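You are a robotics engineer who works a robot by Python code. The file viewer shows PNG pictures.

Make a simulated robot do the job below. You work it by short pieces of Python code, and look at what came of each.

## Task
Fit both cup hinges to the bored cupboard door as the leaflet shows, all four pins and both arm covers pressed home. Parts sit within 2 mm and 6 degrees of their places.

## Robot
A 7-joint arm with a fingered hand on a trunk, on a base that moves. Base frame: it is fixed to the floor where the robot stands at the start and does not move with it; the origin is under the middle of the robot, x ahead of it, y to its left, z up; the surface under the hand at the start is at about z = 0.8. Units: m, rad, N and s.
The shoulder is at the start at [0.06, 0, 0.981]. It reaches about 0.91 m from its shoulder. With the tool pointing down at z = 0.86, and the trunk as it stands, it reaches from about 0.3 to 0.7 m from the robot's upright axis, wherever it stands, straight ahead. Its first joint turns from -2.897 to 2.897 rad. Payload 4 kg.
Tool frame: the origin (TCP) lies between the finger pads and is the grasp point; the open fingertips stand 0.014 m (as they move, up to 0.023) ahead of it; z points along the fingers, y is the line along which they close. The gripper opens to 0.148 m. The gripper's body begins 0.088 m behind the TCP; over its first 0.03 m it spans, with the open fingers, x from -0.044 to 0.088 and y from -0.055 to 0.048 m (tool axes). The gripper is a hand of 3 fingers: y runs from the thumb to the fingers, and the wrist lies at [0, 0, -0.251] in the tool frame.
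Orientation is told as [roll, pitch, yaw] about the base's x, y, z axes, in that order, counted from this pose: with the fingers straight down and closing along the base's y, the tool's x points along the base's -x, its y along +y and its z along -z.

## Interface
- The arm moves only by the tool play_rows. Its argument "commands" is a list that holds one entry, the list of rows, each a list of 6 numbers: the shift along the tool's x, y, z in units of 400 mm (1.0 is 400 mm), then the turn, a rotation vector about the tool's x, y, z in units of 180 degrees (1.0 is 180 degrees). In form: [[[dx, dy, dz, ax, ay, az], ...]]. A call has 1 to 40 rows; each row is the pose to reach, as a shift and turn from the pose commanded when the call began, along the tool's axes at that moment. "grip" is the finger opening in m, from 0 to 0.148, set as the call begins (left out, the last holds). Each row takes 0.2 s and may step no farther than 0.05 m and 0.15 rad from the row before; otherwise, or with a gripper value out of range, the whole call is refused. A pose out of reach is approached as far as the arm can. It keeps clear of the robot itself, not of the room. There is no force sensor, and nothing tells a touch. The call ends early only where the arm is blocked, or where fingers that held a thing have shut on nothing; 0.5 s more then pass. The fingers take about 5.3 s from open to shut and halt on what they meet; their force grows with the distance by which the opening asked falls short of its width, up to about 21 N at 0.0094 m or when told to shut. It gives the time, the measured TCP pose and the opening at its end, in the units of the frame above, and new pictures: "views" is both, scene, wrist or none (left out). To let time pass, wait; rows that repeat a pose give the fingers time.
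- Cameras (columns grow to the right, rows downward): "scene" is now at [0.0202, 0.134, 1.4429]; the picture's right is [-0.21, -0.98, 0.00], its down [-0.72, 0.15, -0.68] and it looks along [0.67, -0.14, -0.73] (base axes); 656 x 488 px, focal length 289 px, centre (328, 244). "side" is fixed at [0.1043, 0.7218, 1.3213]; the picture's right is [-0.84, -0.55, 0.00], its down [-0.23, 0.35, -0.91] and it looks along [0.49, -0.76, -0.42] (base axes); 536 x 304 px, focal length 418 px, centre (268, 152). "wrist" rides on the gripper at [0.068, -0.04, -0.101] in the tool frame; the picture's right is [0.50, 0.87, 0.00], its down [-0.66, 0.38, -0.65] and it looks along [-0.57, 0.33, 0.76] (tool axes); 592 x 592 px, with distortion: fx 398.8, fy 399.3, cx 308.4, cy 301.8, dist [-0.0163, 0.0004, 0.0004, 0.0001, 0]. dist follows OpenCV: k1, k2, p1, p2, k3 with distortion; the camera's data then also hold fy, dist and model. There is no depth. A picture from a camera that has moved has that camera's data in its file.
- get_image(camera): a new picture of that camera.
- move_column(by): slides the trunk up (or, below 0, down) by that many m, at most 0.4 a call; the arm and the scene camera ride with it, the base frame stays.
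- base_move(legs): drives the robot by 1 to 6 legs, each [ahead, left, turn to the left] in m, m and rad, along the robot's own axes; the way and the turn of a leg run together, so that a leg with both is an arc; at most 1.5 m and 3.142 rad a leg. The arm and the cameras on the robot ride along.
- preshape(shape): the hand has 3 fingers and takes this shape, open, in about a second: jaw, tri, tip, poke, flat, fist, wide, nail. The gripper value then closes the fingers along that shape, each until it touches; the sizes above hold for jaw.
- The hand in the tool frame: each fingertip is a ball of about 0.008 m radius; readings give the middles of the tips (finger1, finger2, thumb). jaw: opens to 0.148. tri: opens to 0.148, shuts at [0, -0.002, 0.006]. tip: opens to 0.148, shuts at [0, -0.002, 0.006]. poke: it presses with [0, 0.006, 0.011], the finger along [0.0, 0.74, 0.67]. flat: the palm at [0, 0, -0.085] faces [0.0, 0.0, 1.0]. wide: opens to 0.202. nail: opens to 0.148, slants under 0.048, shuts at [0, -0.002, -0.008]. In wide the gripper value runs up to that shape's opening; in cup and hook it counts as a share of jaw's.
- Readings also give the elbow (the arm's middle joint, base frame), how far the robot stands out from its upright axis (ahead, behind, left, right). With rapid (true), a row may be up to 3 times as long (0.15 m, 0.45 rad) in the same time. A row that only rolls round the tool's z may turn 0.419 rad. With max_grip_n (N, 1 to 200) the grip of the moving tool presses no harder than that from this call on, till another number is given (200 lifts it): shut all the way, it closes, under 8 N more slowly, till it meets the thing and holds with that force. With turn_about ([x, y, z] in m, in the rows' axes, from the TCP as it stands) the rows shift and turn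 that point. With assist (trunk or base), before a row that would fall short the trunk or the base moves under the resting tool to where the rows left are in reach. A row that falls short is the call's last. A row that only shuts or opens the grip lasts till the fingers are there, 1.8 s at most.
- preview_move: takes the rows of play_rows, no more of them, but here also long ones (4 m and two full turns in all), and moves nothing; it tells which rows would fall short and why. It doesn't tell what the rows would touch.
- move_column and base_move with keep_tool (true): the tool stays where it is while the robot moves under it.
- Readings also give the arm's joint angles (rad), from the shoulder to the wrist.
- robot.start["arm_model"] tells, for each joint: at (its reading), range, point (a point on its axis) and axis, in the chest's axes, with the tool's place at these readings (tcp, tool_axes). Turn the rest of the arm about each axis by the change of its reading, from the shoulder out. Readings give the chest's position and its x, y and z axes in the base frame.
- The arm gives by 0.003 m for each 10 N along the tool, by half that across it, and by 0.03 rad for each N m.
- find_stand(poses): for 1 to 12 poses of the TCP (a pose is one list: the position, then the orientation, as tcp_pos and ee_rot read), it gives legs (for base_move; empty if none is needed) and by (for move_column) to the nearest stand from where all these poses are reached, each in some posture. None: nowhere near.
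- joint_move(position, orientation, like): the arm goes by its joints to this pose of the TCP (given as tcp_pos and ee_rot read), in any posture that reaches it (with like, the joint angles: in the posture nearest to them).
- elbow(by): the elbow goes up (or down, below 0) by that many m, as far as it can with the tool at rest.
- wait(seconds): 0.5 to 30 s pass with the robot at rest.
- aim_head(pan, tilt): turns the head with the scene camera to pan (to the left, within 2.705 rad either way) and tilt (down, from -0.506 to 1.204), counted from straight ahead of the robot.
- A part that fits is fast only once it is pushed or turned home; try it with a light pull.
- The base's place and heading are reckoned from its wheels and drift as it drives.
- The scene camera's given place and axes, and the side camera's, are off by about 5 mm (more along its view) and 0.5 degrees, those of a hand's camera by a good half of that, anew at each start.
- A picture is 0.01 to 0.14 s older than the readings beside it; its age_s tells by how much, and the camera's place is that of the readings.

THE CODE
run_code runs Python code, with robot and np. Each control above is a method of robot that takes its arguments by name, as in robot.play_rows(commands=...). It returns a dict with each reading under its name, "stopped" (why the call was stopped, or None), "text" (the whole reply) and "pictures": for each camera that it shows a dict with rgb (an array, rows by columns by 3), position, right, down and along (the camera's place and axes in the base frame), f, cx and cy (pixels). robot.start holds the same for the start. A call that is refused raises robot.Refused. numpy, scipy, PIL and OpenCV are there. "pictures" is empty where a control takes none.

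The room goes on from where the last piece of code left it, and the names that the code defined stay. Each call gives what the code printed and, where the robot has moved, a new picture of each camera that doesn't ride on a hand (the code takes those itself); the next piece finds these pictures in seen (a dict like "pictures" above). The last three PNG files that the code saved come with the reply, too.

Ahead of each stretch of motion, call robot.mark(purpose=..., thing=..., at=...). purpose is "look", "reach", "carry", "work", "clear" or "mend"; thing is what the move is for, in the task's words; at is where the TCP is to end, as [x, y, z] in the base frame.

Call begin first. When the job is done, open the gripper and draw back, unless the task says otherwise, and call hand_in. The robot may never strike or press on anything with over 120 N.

Request:
begin()

```text
The code runs in /workdir/runs/start0.
t: 0.0
tcp_pos: [0.3309, -0.2169, 1.0766]
ee_rot: [-0.002, 0.0, 0.0]
opening: 0.1478
shape: jaw
fingertips: [[0.0716, 0.0406, 0.007], [-0.0714, 0.0411, 0.0065], [-0.0002, -0.0823, 0.0059]]
joint angles: [-0.003, -0.054, -0.648, 1.7, -0.033, 1.484, -2.211]
elbow: [0.0734, -0.0207, 1.3164]
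trunk travel left (down, up): [-0.416, 0.174]
robot x, y, heading: [0.0004, 0.0021, -0.001]
stands out: [0.414, 0.285, 0.323, 0.308]
chest position: [-0.0, -0.0014, 0.9815]
chest axes: [[1.0, 0.0, 0.0], [0.0, 1.0, 0.0], [0.0, 0.0, 1.0]]
head pan, tilt: [-0.209, 0.822]
at 0 s; pictures: scene, side
```

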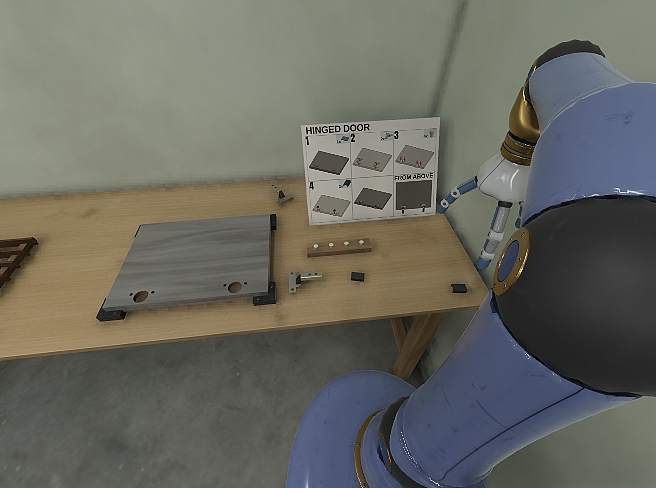

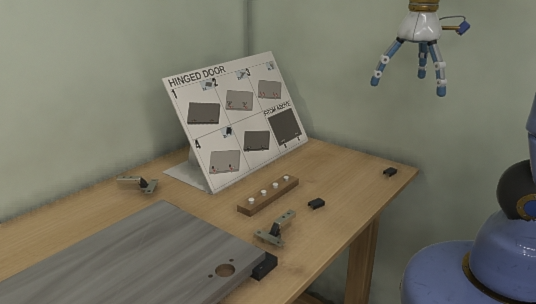

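```python
from PIL import Image
import cv2, json
print(robot.start.keys())
for k,v in robot.start.items():
    if k not in('pictures',): print(k, v)
P=robot.start['pictures']
for k,v in P.items(): print(k,{a:b for a,b in v.items() if a!='rgb'})
def crop(p,box,s,name):
    im=Image.fromarray(p['rgb'] if isinstance(p,dict) else p).crop(box); im=im.resize((int(im.width*s),int(im.height*s)),Image.BICUBIC); im.save(name)
crop(P['scene'],(290,105,450,235),7,'a.png')
crop(P['side'],(150,40,320,200),6,'b.png')
w=robot.get_image(camera='wrist')
print(w['text'])
Image.fromarray(w['pictures']['wrist']['rgb']).save('c.png')
```

```text
dict_keys(['stopped', 'text', 't', 'tcp_pos', 'ee_rot', 'opening', 'shape', 'fingertips', 'joint angles', 'elbow', 'trunk travel left (down, up)', 'robot x, y, heading', 'stands out', 'chest position', 'chest axes', 'head pan, tilt', 'pictures', 'arm_model'])
stopped None
text t: 0.0
tcp_pos: [0.3309, -0.2169, 1.0766]
ee_rot: [-0.002, 0.0, 0.0]
opening: 0.1478
shape: jaw
fingertips: [[0.0716, 0.0406, 0.007], [-0.0714, 0.0411, 0.0065], [-0.0002, -0.0823, 0.0059]]
joint angles: [-0.003, -0.054, -0.648, 1.7, -0.033, 1.484, -2.211]
elbow: [0.0734, -0.0207, 1.3164]
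trunk travel left (down, up): [-0.416, 0.174]
robot x, y, heading: [0.0004, 0.0021, -0.001]
stands out: [0.414, 0.285, 0.323, 0.308]
chest position: [-0.0, -0.0014, 0.9815]
chest axes: [[1.0, 0.0, 0.0], [0.0, 1.0, 0.0], [0.0, 0.0, 1.0]]
head pan, tilt: [-0.209, 0.822]
t 0.0
tcp_pos [0.3309, -0.2169, 1.0766]
ee_rot [-0.002, 0.0, 0.0]
opening 0.1478
shape jaw
fingertips [[0.0716, 0.0406, 0.007], [-0.0714, 0.0411, 0.0065], [-0.0002, -0.0823, 0.0059]]
joint angles [-0.003, -0.054, -0.648, 1.7, -0.033, 1.484, -2.211]
elbow [0.0734, -0.0207, 1.3164]
trunk travel left (down, up) [-0.416, 0.174]
robot x, y, heading [0.0004, 0.0021, -0.001]
stands out [0.414, 0.285, 0.323, 0.308]
chest position [-0.0, -0.0014, 0.9815]
chest axes [[1.0, 0.0, 0.0], [0.0, 1.0, 0.0], [0.0, 0.0, 1.0]]
head pan, tilt [-0.209, 0.822]
arm_model {'at': [-0.00401, -0.05445, -0.64804, 1.70065, -0.03299, 1.48423, -2.21116], 'range': [[-2.86234, 2.86234], [-1.46608, 2.05949], [-2.56563, 2.56563], [0.03491, 2.56563], [-2.86234, 2.86234], [-2.00713, 2.00713], [-3.00197, 3.00197]], 'point': [[0.06, 0.0, -0.1617], [0.06, 0.0, 0.0002], [0.0545, 0.0, 0.101], [0.0708, -0.022, 0.3379], [0.1553, -0.0865, 0.3653], [0.331, -0.2174, 0.3463], [0.331, -0.2174, 0.2763]], 'axis': [[0.0, 0.0, -1.0], [-0.0041, 1.0, 0.0], [-0.0544, -0.0002, 0.9985], [0.5995, 0.7997, 0.0329], [0.7989, -0.5953, -0.0863], [0.5975, 0.8019, -0.0001], [0.0, -0.0001, -1.0]], 'slides': [False, False, False, False, False, False, False], 'tcp': [0.331, -0.2174, 0.0956], 'tool_axes': [[-1.0, 0.0001, 0.0], [0.0001, 1.0, -0.0001], [0.0, -0.0001, -1.0]]}
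scene {'position': array([0.0202, 0.134 , 1.4429]), 'right': array([-0.2071, -0.9783,  0.    ]), 'down': array([-0.717 ,  0.1518, -0.6804]), 'along': array([ 0.6656, -0.1409, -0.7329]), 'f': 288.6, 'cx': 328.0, 'cy': 244.0, 'age_s': 0.122}
wrist {'position': array([ 0.2616, -0.2566,  1.1775]), 'right': array([-0.4996,  0.8663,  0.0011]), 'down': array([0.6564, 0.3777, 0.653 ]), 'along': array([ 0.5653,  0.327 , -0.7574]), 'f': 398.8, 'cx': 308.4, 'cy': 301.8, 'fy': 399.3, 'dist': array([-0.0163,  0.0004,  0.0004,  0.0001,  0.    ]), 'model': 'radial', 'age_s': 0.094}
side {'position': array([0.1043, 0.7218, 1.3213]), 'right': array([-0.8385, -0.545 ,  0.    ]), 'down': array([-0.2284,  0.3514, -0.908 ]), 'along': array([ 0.4948, -0.7613, -0.4191]), 'f': 417.6, 'cx': 268.0, 'cy': 152.0, 'age_s': 0.113}
taken
at 0 s; pictures: a.png, b.png, c.png
```

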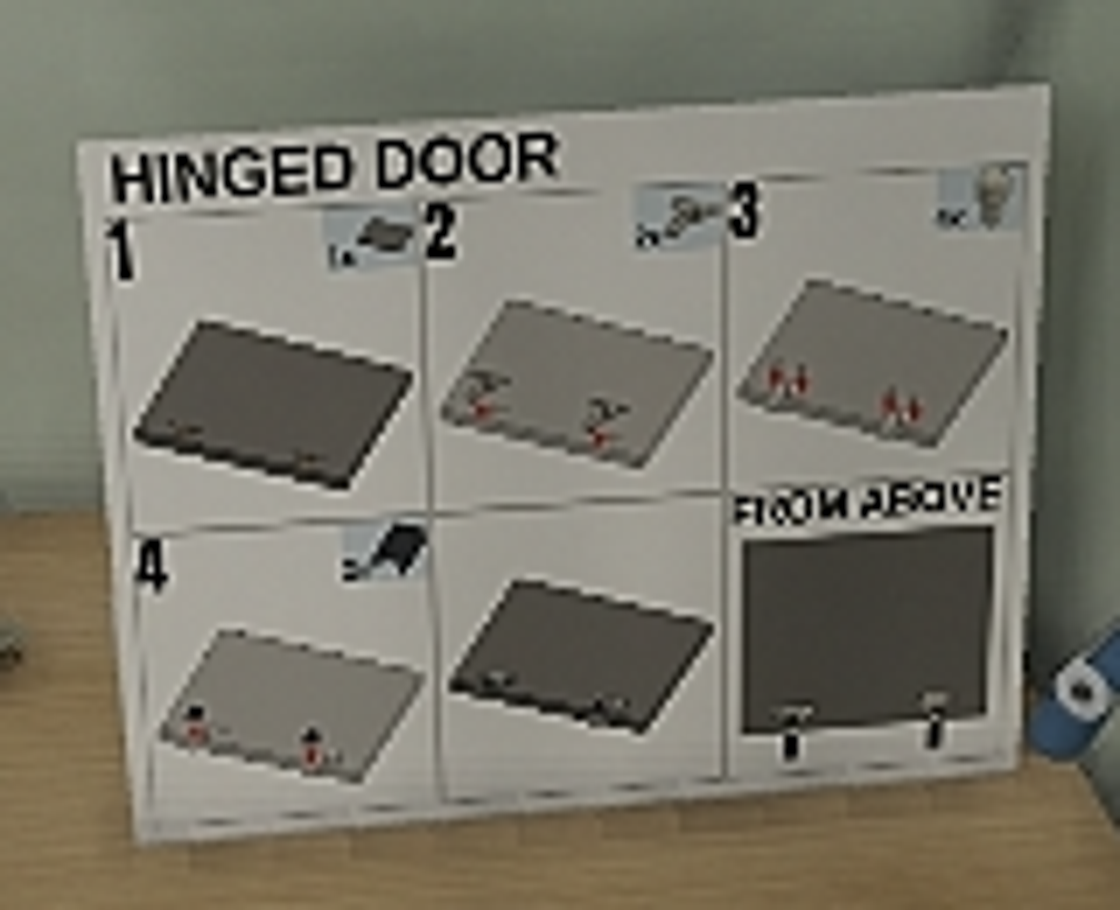

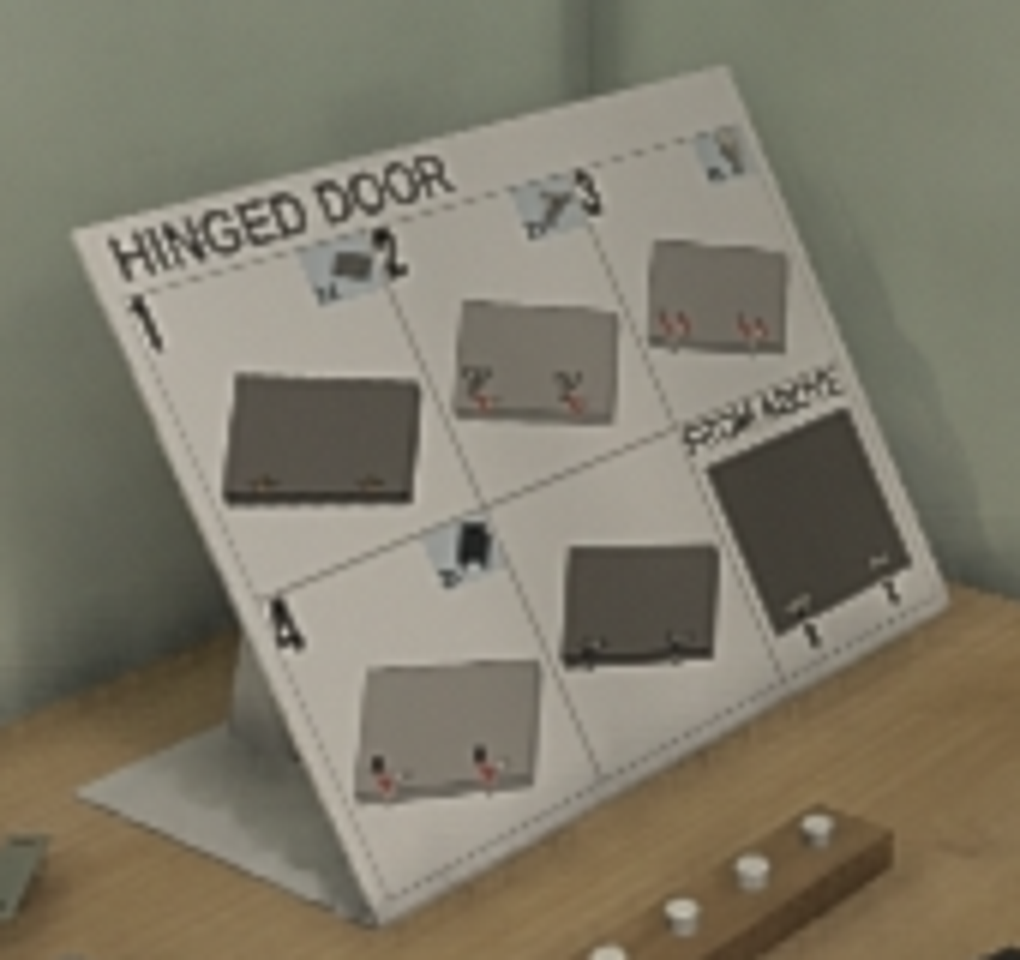

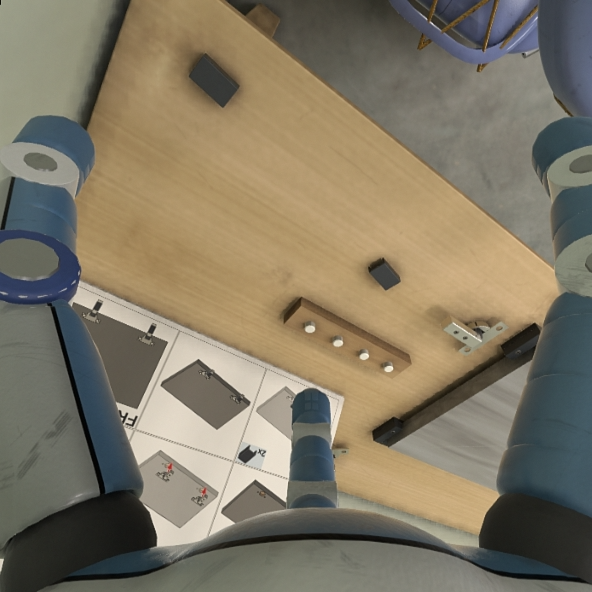

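```python
W0=w['pictures']['wrist']
im=Image.fromarray(W0['rgb']).crop((60,270,350,560)).rotate(180).resize((1160,1160),Image.BICUBIC); im.save('a.png')
crop(W0,(270,240,550,400),4.5,'b.png')
crop(P['side'],(100,160,340,300),5,'c.png')
```

```text
at 0 s; pictures: a.png, b.png, c.png
```

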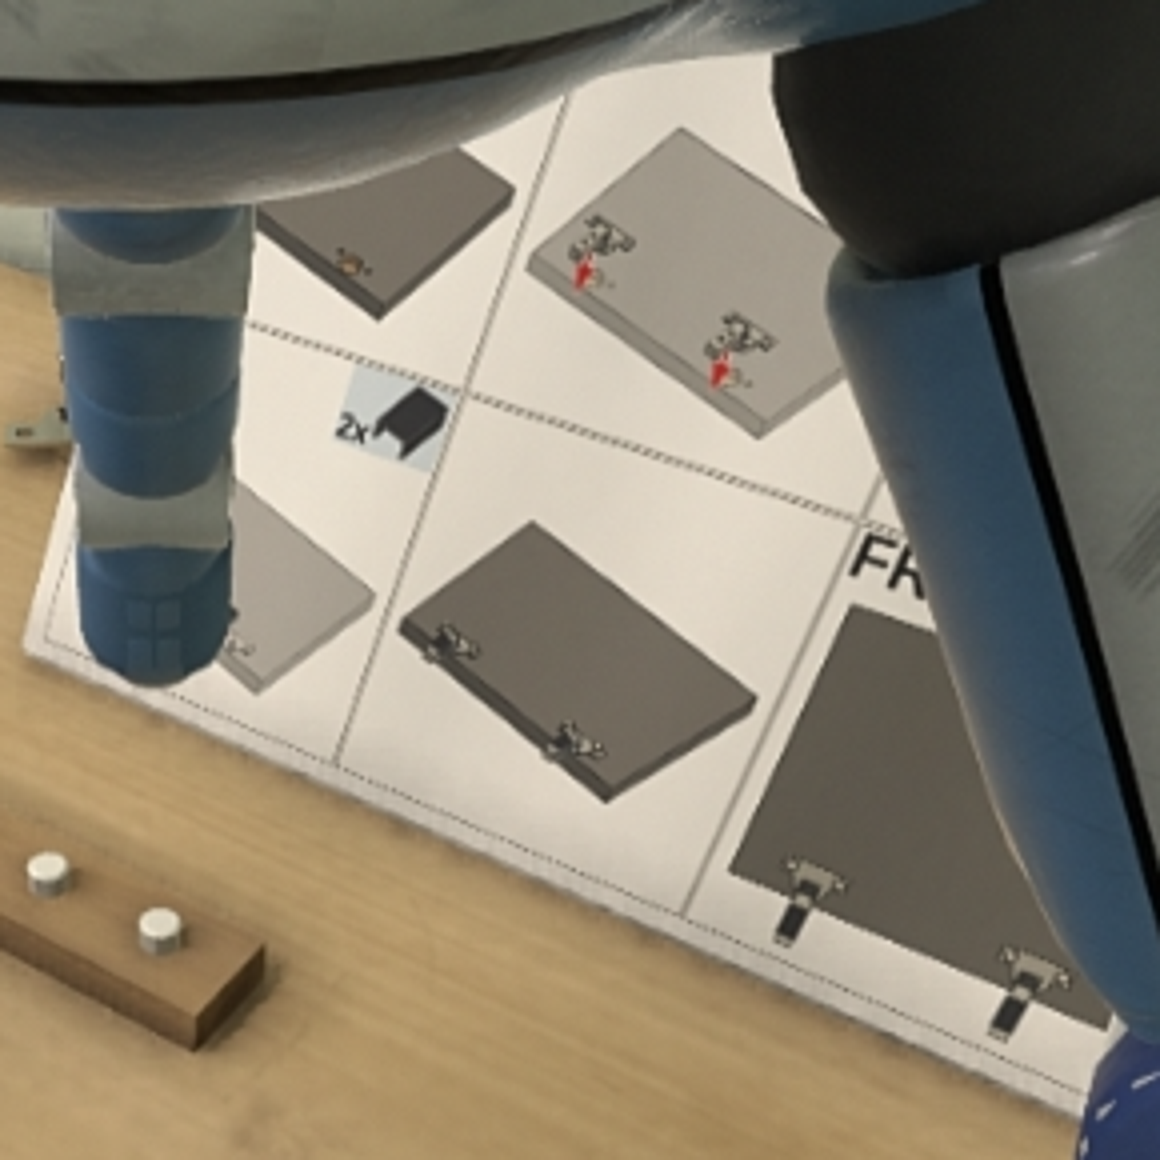

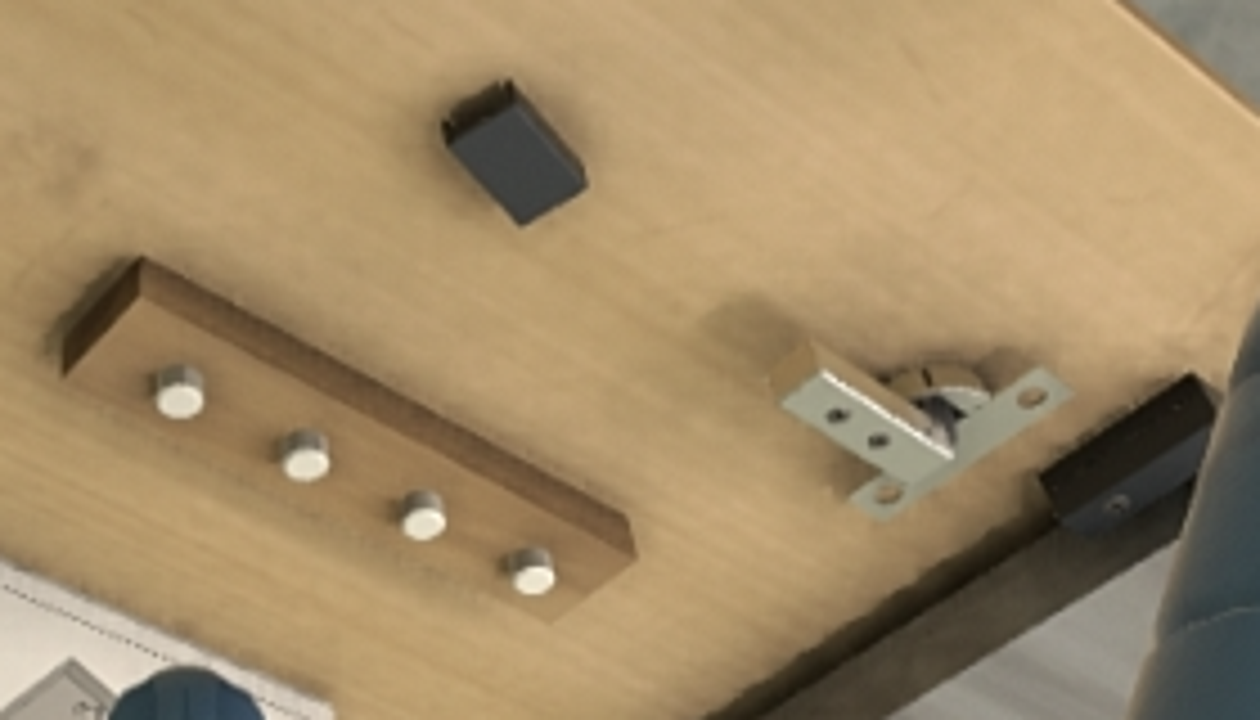

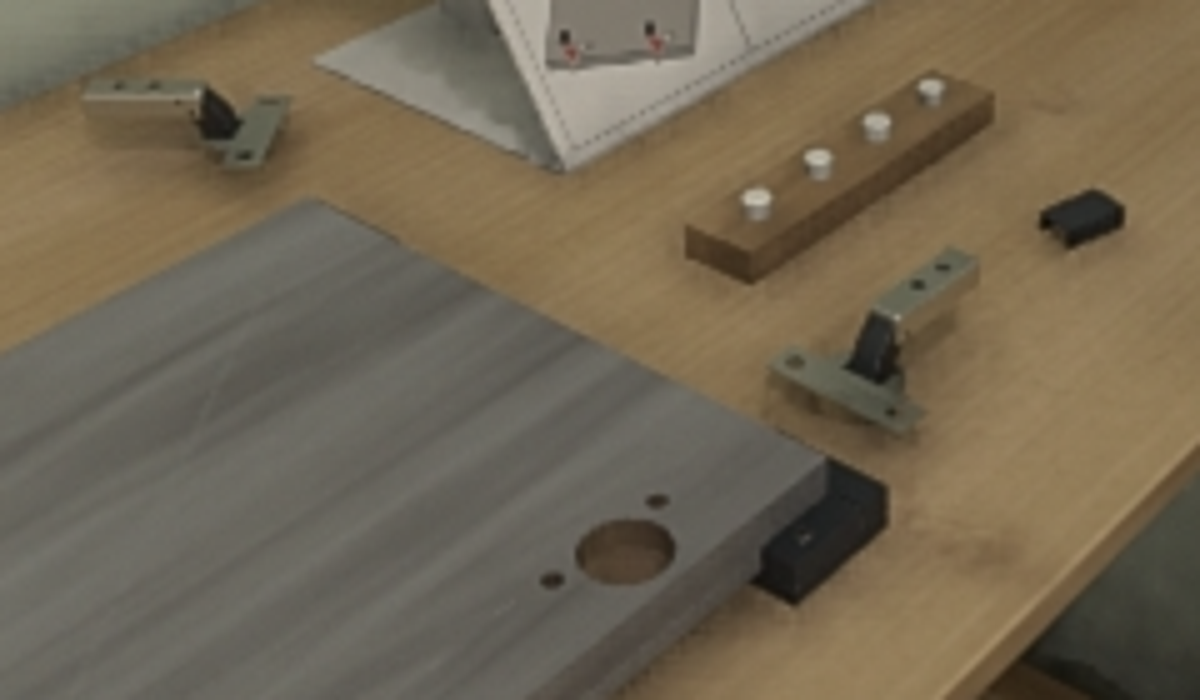

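```python
def gcrop(p,box,s,name,step=10):
    from PIL import ImageDraw
    im=Image.fromarray(p['rgb'] if isinstance(p,dict) else p).crop(box); im=im.resize((int(im.width*s),int(im.height*s)),Image.BICUBIC)
    d=ImageDraw.Draw(im)
    for x in range(int(np.ceil(box[0]/step))*step,box[2],step):
        X=(x-box[0]+.5)*s; d.line([(X,0),(X,8)],fill=(255,255,0)); d.text((X+2,8),str(x),fill=(255,255,0))
    for y in range(int(np.ceil(box[1]/step))*step,box[3],step):
        Y=(y-box[1]+.5)*s; d.line([(0,Y),(8,Y)],fill=(255,255,0)); d.text((10,Y-5),str(y),fill=(255,255,0))
    im.save(name)
crop(P['scene'],(210,170,380,320),7,'a.png')
crop(P['scene'],(85,250,285,330),6,'b.png')
crop(W0,(425,300,525,370),12,'c.png')
```

```text
at 0 s; pictures: a.png, b.png, c.png
```

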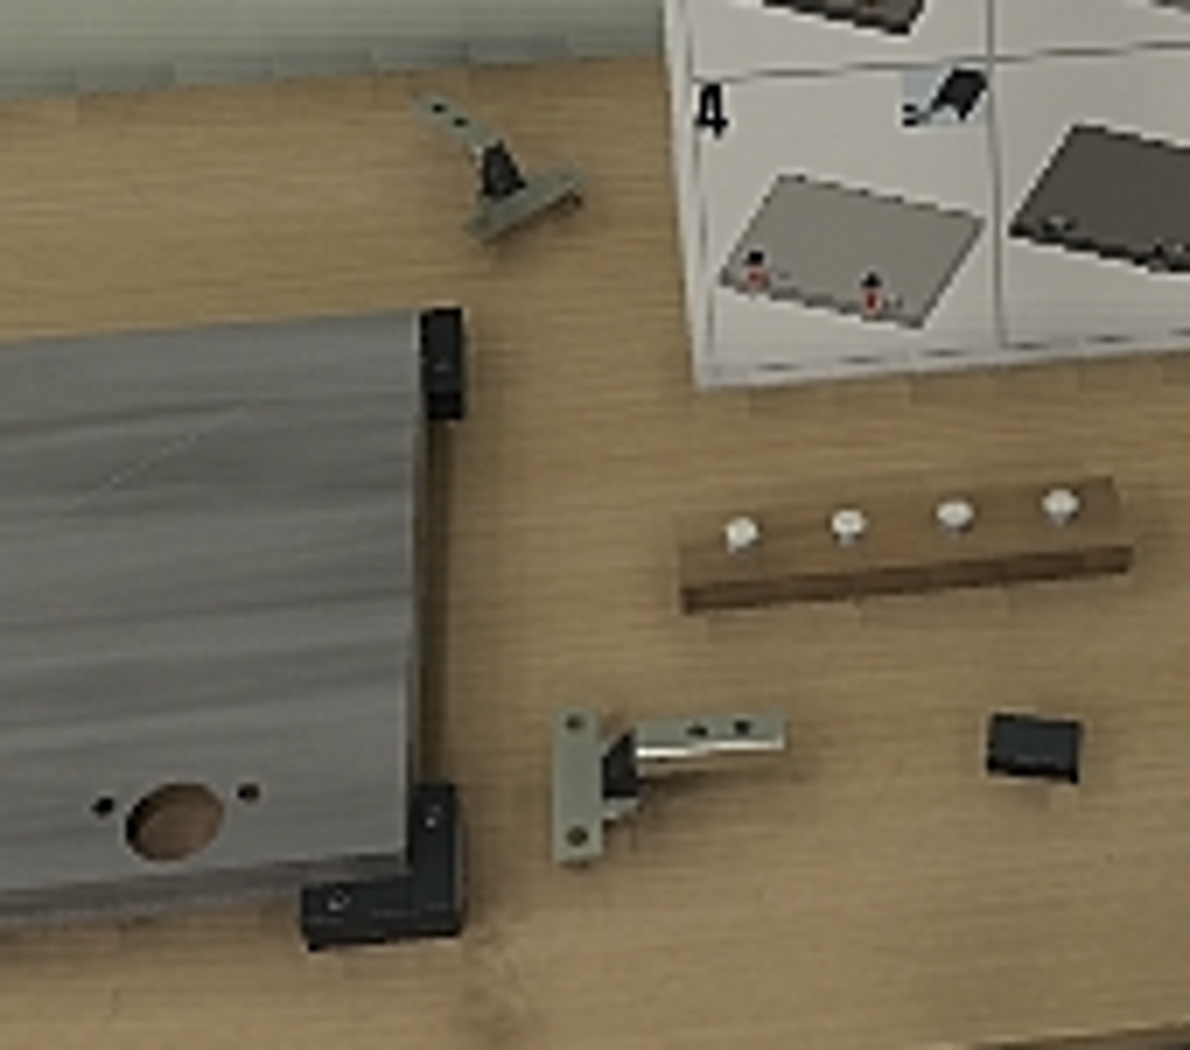

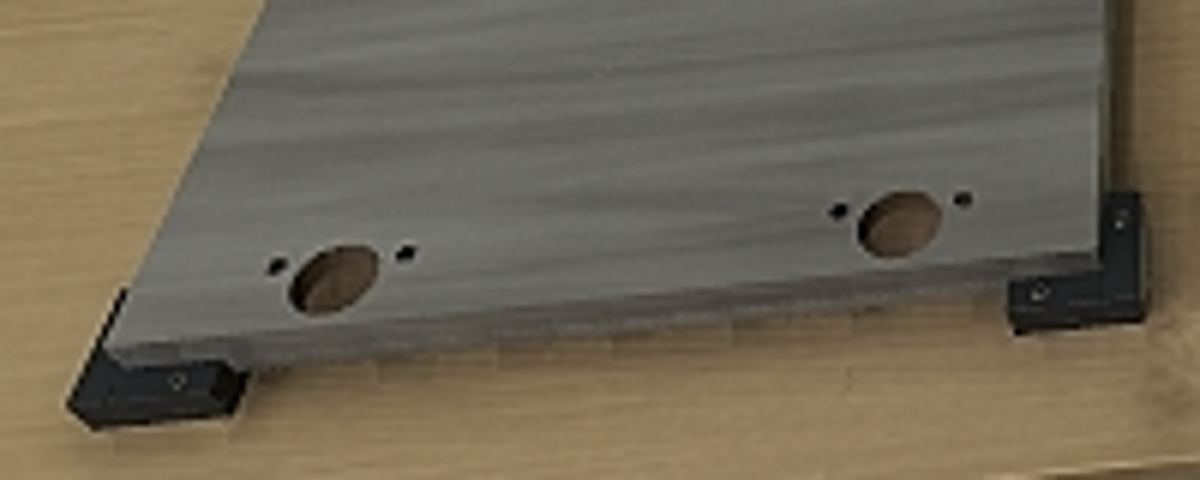

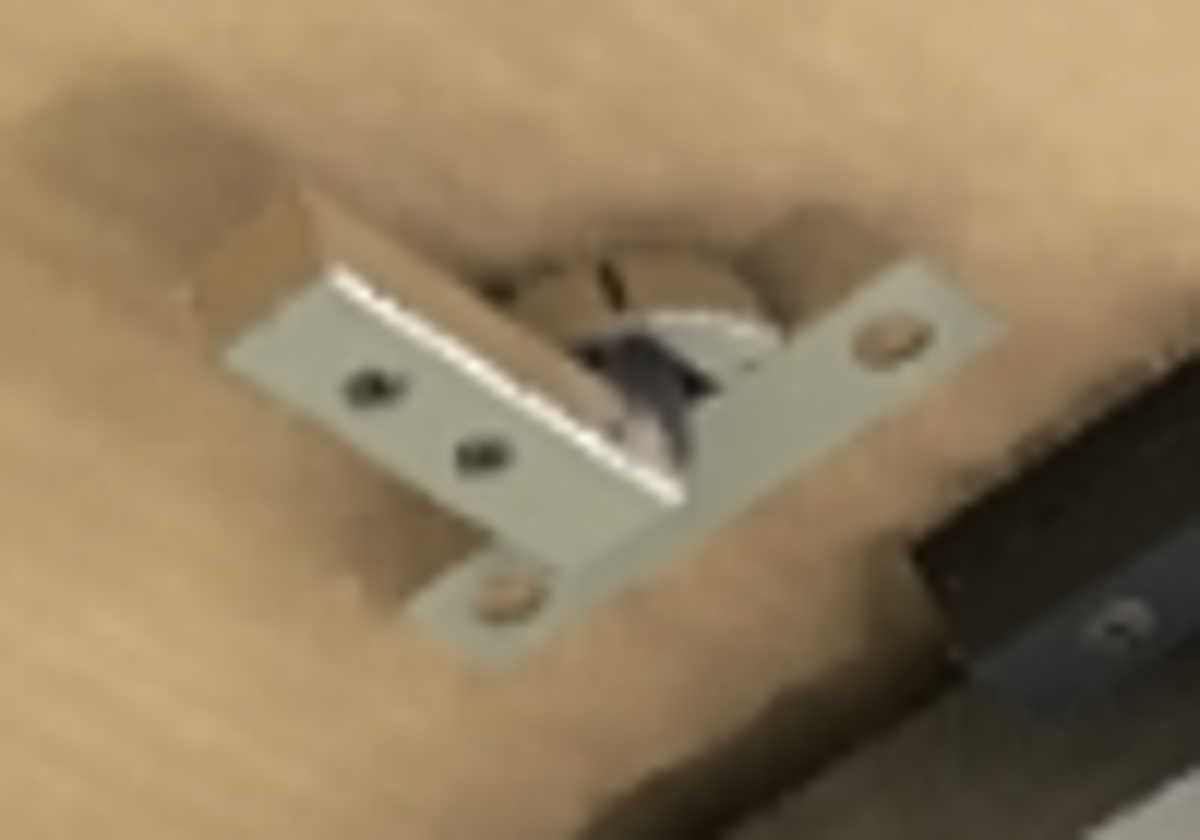

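```python
from scipy.spatial.transform import Rotation as Rot
from scipy.optimize import least_squares
np.set_printoptions(precision=4,suppress=True,linewidth=160)
def camR(p):
    R=np.array([p['right'],p['down'],p['along']],float).T
    u,s,vt=np.linalg.svd(R); return u@vt
def ray(p,uv):
    fx=p['f'];fy=p.get('fy',fx)
    if 'dist' in p:
        K=np.array([[fx,0,p['cx']],[0,fy,p['cy']],[0,0,1.]])
        x,y=cv2.undistortPoints(np.array([[uv]],float),K,np.array(p['dist'],float))[0,0]
    else: x,y=(uv[0]-p['cx'])/fx,(uv[1]-p['cy'])/fy
    d=camR(p)@np.array([x,y,1]); return np.array(p['position'],float),d/np.linalg.norm(d)
def proj(p,X):
    X=np.array(X,float); q=(np.atleast_2d(X)-p['position'])@camR(p)
    x=q[:,0]/q[:,2];y=q[:,1]/q[:,2]
    if 'dist' in p:
        k1,k2,p1,p2,k3=p['dist'];r2=x*x+y*y;c=1+k1*r2+k2*r2**2+k3*r2**3
        x,y=x*c+2*p1*x*y+p2*(r2+2*x*x),y*c+p1*(r2+2*y*y)+2*p2*x*y
    o=np.c_[p['f']*x+p['cx'],p.get('fy',p['f'])*y+p['cy']]
    return o[0] if X.ndim==1 else o
def onz(p,uv,z):
    o,d=ray(p,uv); return o+d*(z-o[2])/d[2]
def tri(obs):
    A=np.zeros((3,3));b=np.zeros(3)
    for p,uv in obs:
        o,d=ray(p,uv);M=np.eye(3)-np.outer(d,d);A+=M;b+=M@o
    X=np.linalg.solve(A,b)
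    return X,[np.round(proj(p,X)-uv,1) for p,uv in obs]
S0=P['scene'];D0=P['side']
sa=lambda x,y:(210+x/7,170+y/7)
sb=lambda x,y:(85+x/6,250+y/6)
dc=lambda x,y:(100+x/5,160+y/5)
wb=lambda x,y:(270+x/4.5,240+y/4.5)
wc=lambda x,y:(425+x/12,300+y/12)
obs0={
'pin1':[(S0,sa(741,530)),(D0,dc(757,196)),(W0,wb(534,579))],
'pin2':[(S0,sa(848,521)),(D0,dc(818,157)),(W0,wb(425,523))],
'pin3':[(S0,sa(954,511)),(D0,dc(877,120)),(W0,wb(306,464))],
'pin4':[(S0,sa(1060,501)),(D0,dc(931,86)),(W0,wb(179,400))],
'h1holeFar':[(S0,sa(575,722)),(D0,dc(795,361)),(W0,wc(508,597))],
'h1holeNear':[(S0,sa(577,836)),(D0,dc(892,412)),(W0,wc(893,340))],
'h1s1':[(S0,sa(697,731)),(D0,dc(918,285)),(W0,wc(483,455))],
'h1s2':[(S0,sa(741,727)),(D0,dc(943,267)),(W0,wc(372,387))],
'h2s1':[(S0,sa(459,122)),(D0,dc(155,85))],
'h2s2':[(S0,sa(437,107)),(D0,dc(121,85))],
'dR_r':[(S0,sa(248,793)),(D0,dc(657,500))],
'dR_l':[(S0,sa(104,806)),(D0,dc(552,580))],
'dR_c':[(S0,sa(174,822)),(D0,dc(626,551))],
'door_nr':[(S0,sa(406,850)),(D0,dc(826,459))],
'door_fr':[(S0,sa(418,311)),(D0,dc(314,199))],
}
for k,o in obs0.items(): print(k,*tri(o))
```

```text
pin1 [0.5813 0.0532 0.8231] [array([-0.6,  0.8]), array([1. , 0.3]), array([-1.9,  2.3])]
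pin2 [0.5768 0.0089 0.8233] [array([-0.7,  0.7]), array([1.1, 0.3]), array([-2.1,  2.4])]
pin3 [ 0.5724 -0.0358  0.8239] [array([-0.6,  0.8]), array([1. , 0.2]), array([-2. ,  2.5])]
pin4 [ 0.5684 -0.0805  0.824 ] [array([-0.7,  0.9]), array([0.9, 0.1]), array([-2.2,  2.6])]
h1holeFar [0.5065 0.133  0.81  ] [array([-0.7,  0.8]), array([ 1.1, -0. ]), array([-2. ,  1.8])]
h1holeNear [0.4551 0.1392 0.8095] [array([-0.9,  0.5]), array([ 1.3, -0.1]), array([-2.2,  1.3])]
h1s1 [0.4748 0.0888 0.8344] [array([-0.7,  0.6]), array([ 0.9, -0.1]), array([-1.8,  1.3])]
h1s2 [0.473  0.0719 0.8345] [array([-0.5,  0.6]), array([ 0.7, -0.1]), array([-1.6,  1.4])]
h2s1 [0.8848 0.1414 0.8306] [array([-0.1, -0.5]), array([0.4, 0.6])]
h2s2 [0.8983 0.1512 0.8314] [array([-0.1, -0.4]), array([0.3, 0.5])]
dR_r [0.4875 0.2529 0.8286] [array([-0. , -0.2]), array([0.1, 0.2])]
dR_l [0.493  0.3048 0.8276] [array([-0. , -0.1]), array([0.1, 0.1])]
dR_c [0.4806 0.2796 0.8278] [array([-0. , -0.1]), array([0.1, 0.2])]
door_nr [0.4512 0.1978 0.8266] [array([0., 0.]), array([-0., -0.])]
door_fr [0.7442 0.1721 0.8286] [array([-0. , -0.1]), array([0.1, 0.1])]
at 0 s; pictures: none, as the robot has not moved
```

```python
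print('left bore',onz(S0,sb(334,279),.828),onz(S0,sb(277,266),.828),onz(S0,sb(405,253),.828))
print('covers',tri([(S0,(357.8,275.8)),(D0,(316.5,202)),(W0,wb(517,165))]),tri([(S0,(459.5,287.5)),(D0,(390.5,171)),(W0,(214,82))]))
print('table edge',[onz(S0,uv,.797) for uv in [(0,356),(200,334),(400,313),(478,304)]])
R0=np.diag([-1.,1,-1])
def RofE(e): return Rot.from_euler('xyz',e).as_matrix()@R0
def Ryaw(deg): return RofE([0,0,np.radians(deg)])
def EofR(R): return Rot.from_matrix(R@R0.T).as_euler('xyz')
class St: pass
C=St(); C.p=np.array([0.331,-0.2172,1.0766]); C.e=np.zeros(3)   # commanded pose, unwrapped euler
LOG=[]; WP={'w0':dict(W0,tcp=np.array(w['tcp_pos']) if 'tcp_pos' in w else np.array(robot.start['tcp_pos']),rot=np.array(robot.start['ee_rot']),cp=C.p.copy(),ce=C.e.copy(),tips=np.array(robot.start['fingertips']))}
def rows_of(poses):
    Rc=RofE(C.e); out=[]
    for p,e in poses:
        out.append(list(Rc.T@(np.array(p)-C.p)/0.4)+list(Rot.from_matrix(Rc.T@RofE(e)).as_rotvec()/np.pi))
    return [[float(x) for x in r] for r in out]
def plan(way,v=0.035,wv=0.13,blend=0.04,ease=True,nmin=1):
    # way: list of (pos, yaw deg or euler rad); rounded corners, eased speed
    pts=[np.r_[C.p,C.e]]
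    for p,e in way:
        if e is None: e=pts[-1][3:]
        elif np.isscalar(e): e=[0,0,np.radians(e)]
        pts.append(np.r_[p,e])
    den=[pts[0]]
    for i in range(1,len(pts)-1):
        a,b,c=pts[i-1],pts[i],pts[i+1]
        la=max(np.linalg.norm((b-a)[:3]),1e-6);lc=max(np.linalg.norm((c-b)[:3]),1e-6)
        A=b+(a-b)*min(.5,blend/la);B=b+(c-b)*min(.5,blend/lc)
        for t in np.linspace(0,1,15): den.append((1-t)**2*A+2*t*(1-t)*b+t*t*B)
    den.append(pts[-1]);den=np.array(den);d=np.diff(den,axis=0)
    cost=np.maximum(np.linalg.norm(d[:,:3],axis=1)/v,np.linalg.norm(d[:,3:],axis=1)/wv)+1e-9
    s=np.r_[0,np.cumsum(cost)];L=s[-1]
    n=max(nmin,int(np.ceil(L+(2 if ease and L>1.5 else 0))))
    sp=np.array([min(1,(i+1)/3,(n-i)/3) if ease else 1 for i in range(n)]);u=np.cumsum(sp)/sp.sum()*L
    Q=np.array([np.interp(u,s,den[:,k]) for k in range(6)]).T
    return [(q[:3],q[3:]) for q in Q]
def brief(r):
    print('t',r['t'],'tcp',r['tcp_pos'],'rot',r['ee_rot'],'open',r['opening'],'stopped',r['stopped'])
    print('  cmd',C.p,np.degrees(C.e),'err mm',np.round((np.array(r['tcp_pos'])-C.p)*1e3,1))
    print('  tips',r['fingertips'],'q',r['joint angles'])
def keep(r,name):
    p=r['pictures']['wrist']; WP[name]=dict(p,tcp=np.array(LAST['tcp_pos']),rot=np.array(LAST['ee_rot']),cp=C.p.copy(),ce=C.e.copy(),tips=np.array(LAST['fingertips']))
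    return WP[name]
def play(poses,name=None,**kw):
    global LAST
    r=robot.play_rows(commands=[rows_of(poses)],**kw); LAST=r
    C.p=np.array(poses[-1][0],float);C.e=np.array(poses[-1][1],float)
    LOG.append((C.p.copy(),C.e.copy(),{k:v for k,v in r.items() if k!='pictures'})); brief(r)
    if r['stopped']: print(r['text'])
    if name: keep(robot.get_image(camera='wrist'),name)
    return r
def go(way,name=None,v=0.035,wv=0.13,blend=0.04,hold=0,nmin=1,ease=True,**kw):
    ps=plan(way,v,wv,blend,ease,nmin); ps+= [ps[-1]]*hold
    return play(ps,name,**kw)
def prev(way):
    ps=[(np.array(p),[0,0,np.radians(e)]) for p,e in way]
    print(robot.preview_move(commands=[rows_of(ps)])['text'])
prev([((0.45,0.03,0.99),-70),((0.475,0.085,0.9),-97),((0.48,0.088,0.834),-97),((0.48,0.088,0.9),-97),((0.46,0.2,0.91),-140),((0.44,0.28,0.9),-186),((0.44,0.28,0.85),-186)])
for poses in ([[0.885,0.141,0.834,0,0,0.63]],[[0.885,0.141,0.834,0,0,0.63],[0.885,0.141,0.92,0,0,0.63],[0.46,0.525,0.85,0,0,3.037]],
  [[0.885,0.141,0.834,0,0,0.63],[0.885,0.141,0.92,0,0,0.63],[0.46,0.525,0.85,0,0,3.037],[0.44,0.28,0.85,0,0,3.037],[0.48,0.088,0.834,0,0,-1.69],[0.37,-0.28,0.81,0,0,-1.69]]):
    print(robot.find_stand(poses=poses)['text'])
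```

```text
left bore [0.5009 0.5085 0.828 ] [0.5125 0.5332 0.828 ] [0.5083 0.4822 0.828 ]
covers (array([ 0.4624, -0.0403,  0.8085]), [array([-0.7,  0.6]), array([ 0.9, -0.2]), array([-2. ,  1.5])]) (array([ 0.3688, -0.2878,  0.8104]), [array([-1.4,  1. ]), array([ 0.7, -0.7]), array([-3.3,  1. ])])
table edge [array([0.4237, 0.8013, 0.797 ]), array([0.3851, 0.3666, 0.797 ]), array([ 0.3394, -0.1175,  0.797 ]), array([ 0.3223, -0.3224,  0.797 ])]
would fall short: row 7 (row 7: joint 6, 7 at its end (1 is at the shoulder); short by 0.03 m and 0.035 rad; another posture of the arm reaches the last pose; with assist the robot looks for a place from which the rows are in reach)
fingertips at the last pose, as now bent (base frame): [[0.506, 0.232, 0.844], [0.365, 0.246, 0.844], [0.449, 0.361, 0.844]]
legs: [[0.375, 0.15, 0.0]]
by: -0.2
legs: [[0.375, 0.15, 0.0]]
by: -0.2
legs: [[0.375, 0.15, 0.0], [0.0, 0.0, 0.524]]
by: -0.2
at 0 s; pictures: scene, side
```

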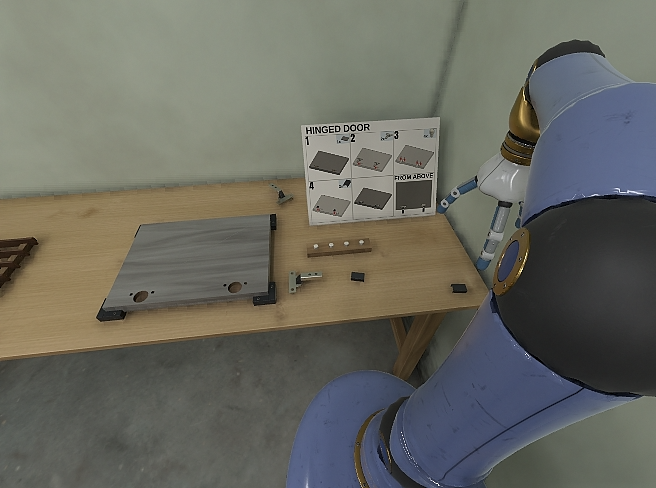

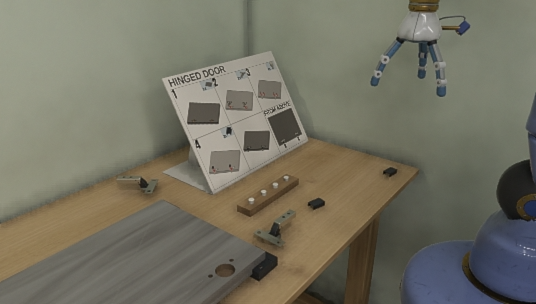

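```python
AM=robot.start['arm_model']; QAT=np.array(AM['at']);QR=np.array(AM['range'])
def fk(q,full=False):
    R=np.eye(3);t=np.zeros(3);pts=[]
    for i in range(7):
        a=np.array(AM['axis'][i]);a/=np.linalg.norm(a);p=np.array(AM['point'][i])
        pts.append(R@p+t)
        Ri=Rot.from_rotvec(a*(q[i]-QAT[i])).as_matrix()
        t=t+R@(p-Ri@p);R=R@Ri
    out=(R@np.array(AM['tcp'])+t,R@np.array(AM['tool_axes']).T)
    return out+(np.array(pts),) if full else out
def ik(p,R,q0,chest=(0,0,0.981),head=0):
    Rh=Rot.from_euler('z',head).as_matrix()
    p=Rh.T@(np.array(p)-chest);R=Rh.T@R
    def f(q):
        a,b=fk(q);return np.r_[(a-p)*10,Rot.from_matrix(b@R.T).as_rotvec()*2,(q-q0)*0.01]
    s=least_squares(f,np.clip(q0,QR[:,0]+1e-3,QR[:,1]-1e-3),bounds=(QR[:,0],QR[:,1]))
    return s.x,np.linalg.norm(s.fun[:3])/10,np.linalg.norm(s.fun[3:6])/2
q=QAT.copy()
for p,y in [((0.45,0.03,0.99),-70),((0.475,0.085,0.9),-97),((0.48,0.088,0.834),-97),((0.48,0.088,0.9),-97),((0.46,0.2,0.91),-140),((0.44,0.28,0.9),-186),((0.44,0.28,0.85),-186),((0.46,0.51,0.85),-186)]:
    q,a,b=ik(p,Ryaw(y),q);print(p,y,q,round(a,4),round(b,4),fk(q,True)[2][3])
for d in (0.58,0.6,0.62,0.63,0.64,0.65,0.66):
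    q,a,b=ik((0.06+d,0,0.834),Ryaw(36),np.array([0,0.8,0,1,0,1.4,-2.1]));print(d,q,round(a,4),round(b,4))
# trunk
for z in (0.55,0.6,0.65,0.7):
    print(z,[onz(S0,uv,z)[:2] for uv in [(287,480),(300,420),(330,383),(370,371),(410,386)]],[onz(D0,uv,z)[:2] for uv in [(403,275),(420,250),(460,240),(440,300)]])
crop(D0,(330,130,536,304),5,'a.png')
crop(S0,(260,290,520,488),4,'b.png')
prev([((0.45,0.03,0.99),-70),((0.475,0.085,0.9),-97),((0.48,0.088,0.834),-97),((0.48,0.088,0.9),-97),((0.46,0.2,0.91),-140),((0.44,0.28,0.9),-178),((0.44,0.28,0.85),-178)])
```

```text
(0.45, 0.03, 0.99) -70 [-0.4839  0.1216 -0.4447  1.7922  0.0553  1.2399 -0.3251] 0.0 0.0001 [0.1324 0.0203 0.3303]
(0.475, 0.085, 0.9) -97 [-0.5938  0.3178 -0.4694  1.8474  0.1672  1.015   0.1782] 0.0 0.0 [0.182  0.0625 0.3098]
(0.48, 0.088, 0.834) -97 [-0.5569  0.4358 -0.4295  1.9081  0.2368  0.8469  0.1272] 0.0 0.0 [0.2142 0.0781 0.2913]
(0.48, 0.088, 0.9) -97 [-0.585   0.332  -0.4579  1.8261  0.1697  1.0219  0.182 ] 0.0 0.0 [0.1862 0.0642 0.3078]
(0.46, 0.2, 0.91) -140 [-0.8999  0.3852 -0.5501  1.7383  0.2246  1.081   1.1488] 0.0 0.0 [0.1715 0.1098 0.3005]
(0.44, 0.28, 0.9) -186 [-1.1415  0.5024 -0.6852  1.6502  0.3466  1.1138  2.0374] 0.0 0.0 [0.1588 0.1603 0.2816]
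(0.44, 0.28, 0.85) -186 [-1.1167  0.5683 -0.649   1.7161  0.3989  0.9927  1.9971] 0.0 0.0 [0.17   0.1751 0.2683]
(0.46, 0.51, 0.85) -186 [-1.0251  1.1892 -0.5401  0.4689  0.4978  1.5429  2.4659] 0.0 0.0003 [0.2442 0.2672 0.0965]
0.58 [ 0.0122  0.8169  0.022   1.1796 -0.0175  1.1452 -2.1891] 0.0 0.0
0.6 [ 0.0101  0.8899  0.0203  1.0418 -0.0168  1.21   -2.1905] 0.0 0.0
0.62 [ 0.0077  0.9756  0.018   0.8773 -0.0154  1.2886 -2.1924] 0.0 0.0
0.63 [ 0.0062  1.0268  0.0164  0.778  -0.0143  1.3368 -2.1935] 0.0 0.0
0.64 [ 0.0047  1.0883  0.0143  0.6573 -0.0128  1.3958 -2.1949] 0.0 0.0
0.65 [ 0.0027  1.1737  0.0112  0.4879 -0.0102  1.4797 -2.1966] 0.0 0.0001
0.66 [ 0.0007  1.3046  0.0057  0.2246 -0.0054  1.6026 -2.1986] 0.0016 0.0097
0.55 [array([0.0955, 0.2186]), array([0.2135, 0.1702]), array([0.2886, 0.0712]), array([ 0.297 , -0.0533]), array([ 0.2326, -0.1539])] [array([ 0.2801, -0.2152]), array([ 0.2703, -0.3485]), array([ 0.1816, -0.4632]), array([ 0.1756, -0.1748])]
0.6 [array([0.0913, 0.2139]), array([0.2027, 0.1682]), array([0.2736, 0.0747]), array([ 0.2815, -0.0428]), array([ 0.2207, -0.1377])] [array([ 0.2687, -0.1544]), array([ 0.2595, -0.2791]), array([ 0.1766, -0.3863]), array([ 0.171 , -0.1167])]
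0.65 [array([0.0871, 0.2092]), array([0.1918, 0.1662]), array([0.2586, 0.0782]), array([ 0.266 , -0.0323]), array([ 0.2088, -0.1216])] [array([ 0.2573, -0.0937]), array([ 0.2487, -0.2097]), array([ 0.1716, -0.3095]), array([ 0.1664, -0.0585])]
0.7 [array([0.0828, 0.2044]), array([0.181 , 0.1641]), array([0.2435, 0.0818]), array([ 0.2505, -0.0218]), array([ 0.1969, -0.1055])] [array([ 0.2459, -0.0329]), array([ 0.238 , -0.1403]), array([ 0.1666, -0.2327]), array([ 0.1618, -0.0004])]
every row is in reach
fingertips at the last pose, as now bent (base frame): [[0.512, 0.241, 0.844], [0.371, 0.236, 0.844], [0.437, 0.362, 0.844]]
at 0 s; pictures: scene, side, a.png, b.png
```

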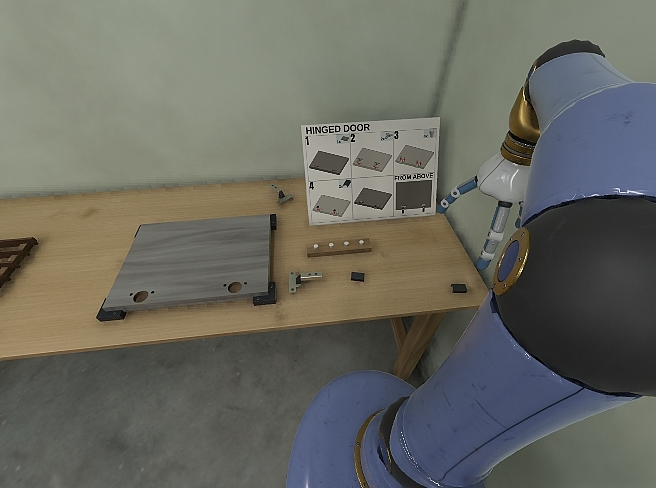

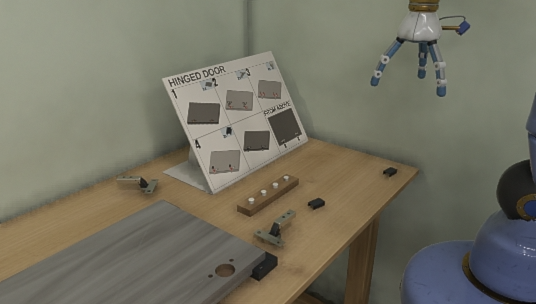

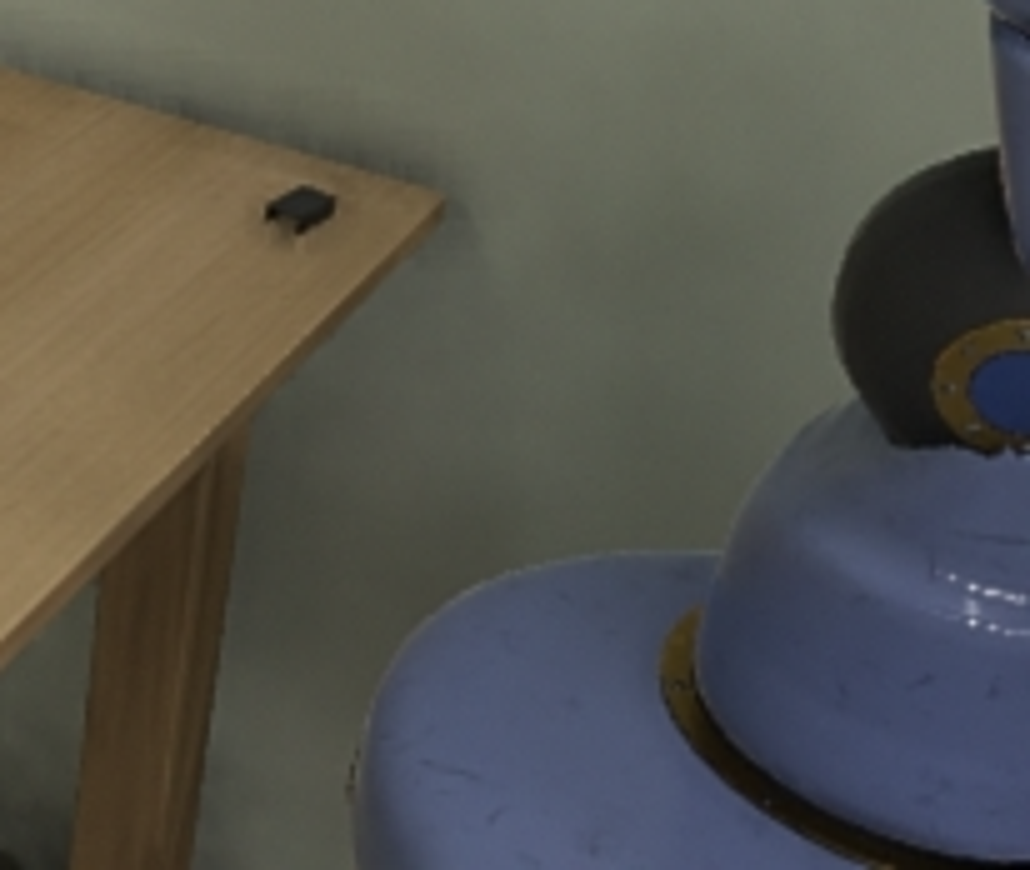

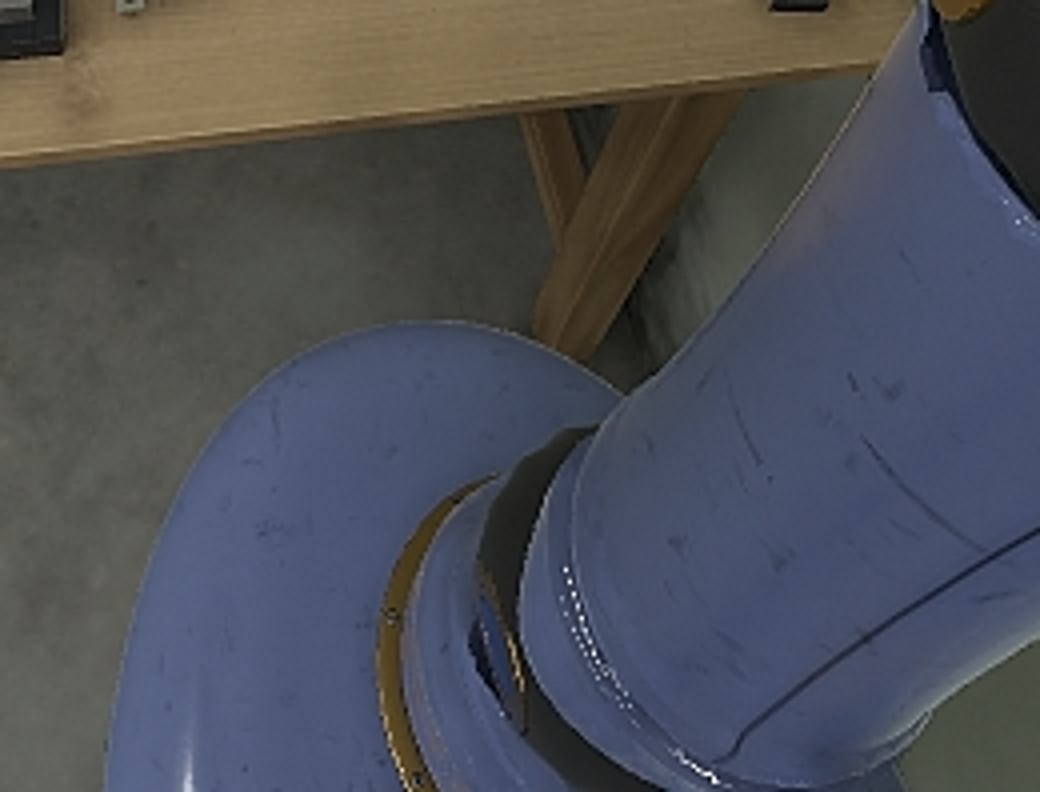

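```python
robot.mark(purpose='reach',thing='near cup hinge',at=[0.48,0.088,0.835])
go([((0.45,0.04,0.99),-70)],name='w1',grip=0.075,v=0.04)
go([((0.478,0.088,0.92),-97),((0.479,0.088,0.885),-97)],name='w2')
for n,f in (('w1','a.png'),('w2','b.png')):
    crop(WP[n],(0,0,592,592),2,f)
for n,p in WP.items():
    R=RofE(p['rot']);print(n,R.T@(p['position']-p['tcp']),Rot.from_matrix(R.T@camR(p)).as_rotvec())
```

```text
t 2.9 tcp [0.4503, 0.04, 0.9896] rot [-0.003, -0.003, -1.223] open 0.0744 stopped None
  cmd [0.45 0.04 0.99] [  0.   0. -70.] err mm [ 0.3  0.  -0.4]
  tips [[0.0389, 0.0225, 0.0057], [-0.0395, 0.0232, 0.0061], [-0.0002, -0.0465, 0.0064]] q [-0.304, 0.12, -0.216, 1.784, 0.021, 1.243, -0.267]
t 4.8 tcp [0.4797, 0.0874, 0.8856] rot [0.0, -0.001, -1.697] open 0.0744 stopped None
  cmd [0.479 0.088 0.885] [  0.   0. -97.] err mm [ 0.7 -0.6  0.6]
  tips [[0.0389, 0.0225, 0.0057], [-0.0395, 0.0232, 0.0061], [-0.0002, -0.0465, 0.0064]] q [-0.382, 0.328, -0.211, 1.848, 0.08, 0.974, 0.262]
w0 [ 0.0693 -0.0399 -0.1008] [-0.6466 -0.3702  1.0023]
w1 [ 0.0696 -0.041  -0.1018] [-0.6448 -0.3744  0.9987]
w2 [ 0.0689 -0.0423 -0.1015] [-0.6461 -0.3721  0.9968]
at 5 s; pictures: scene, side, a.png, b.png
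```

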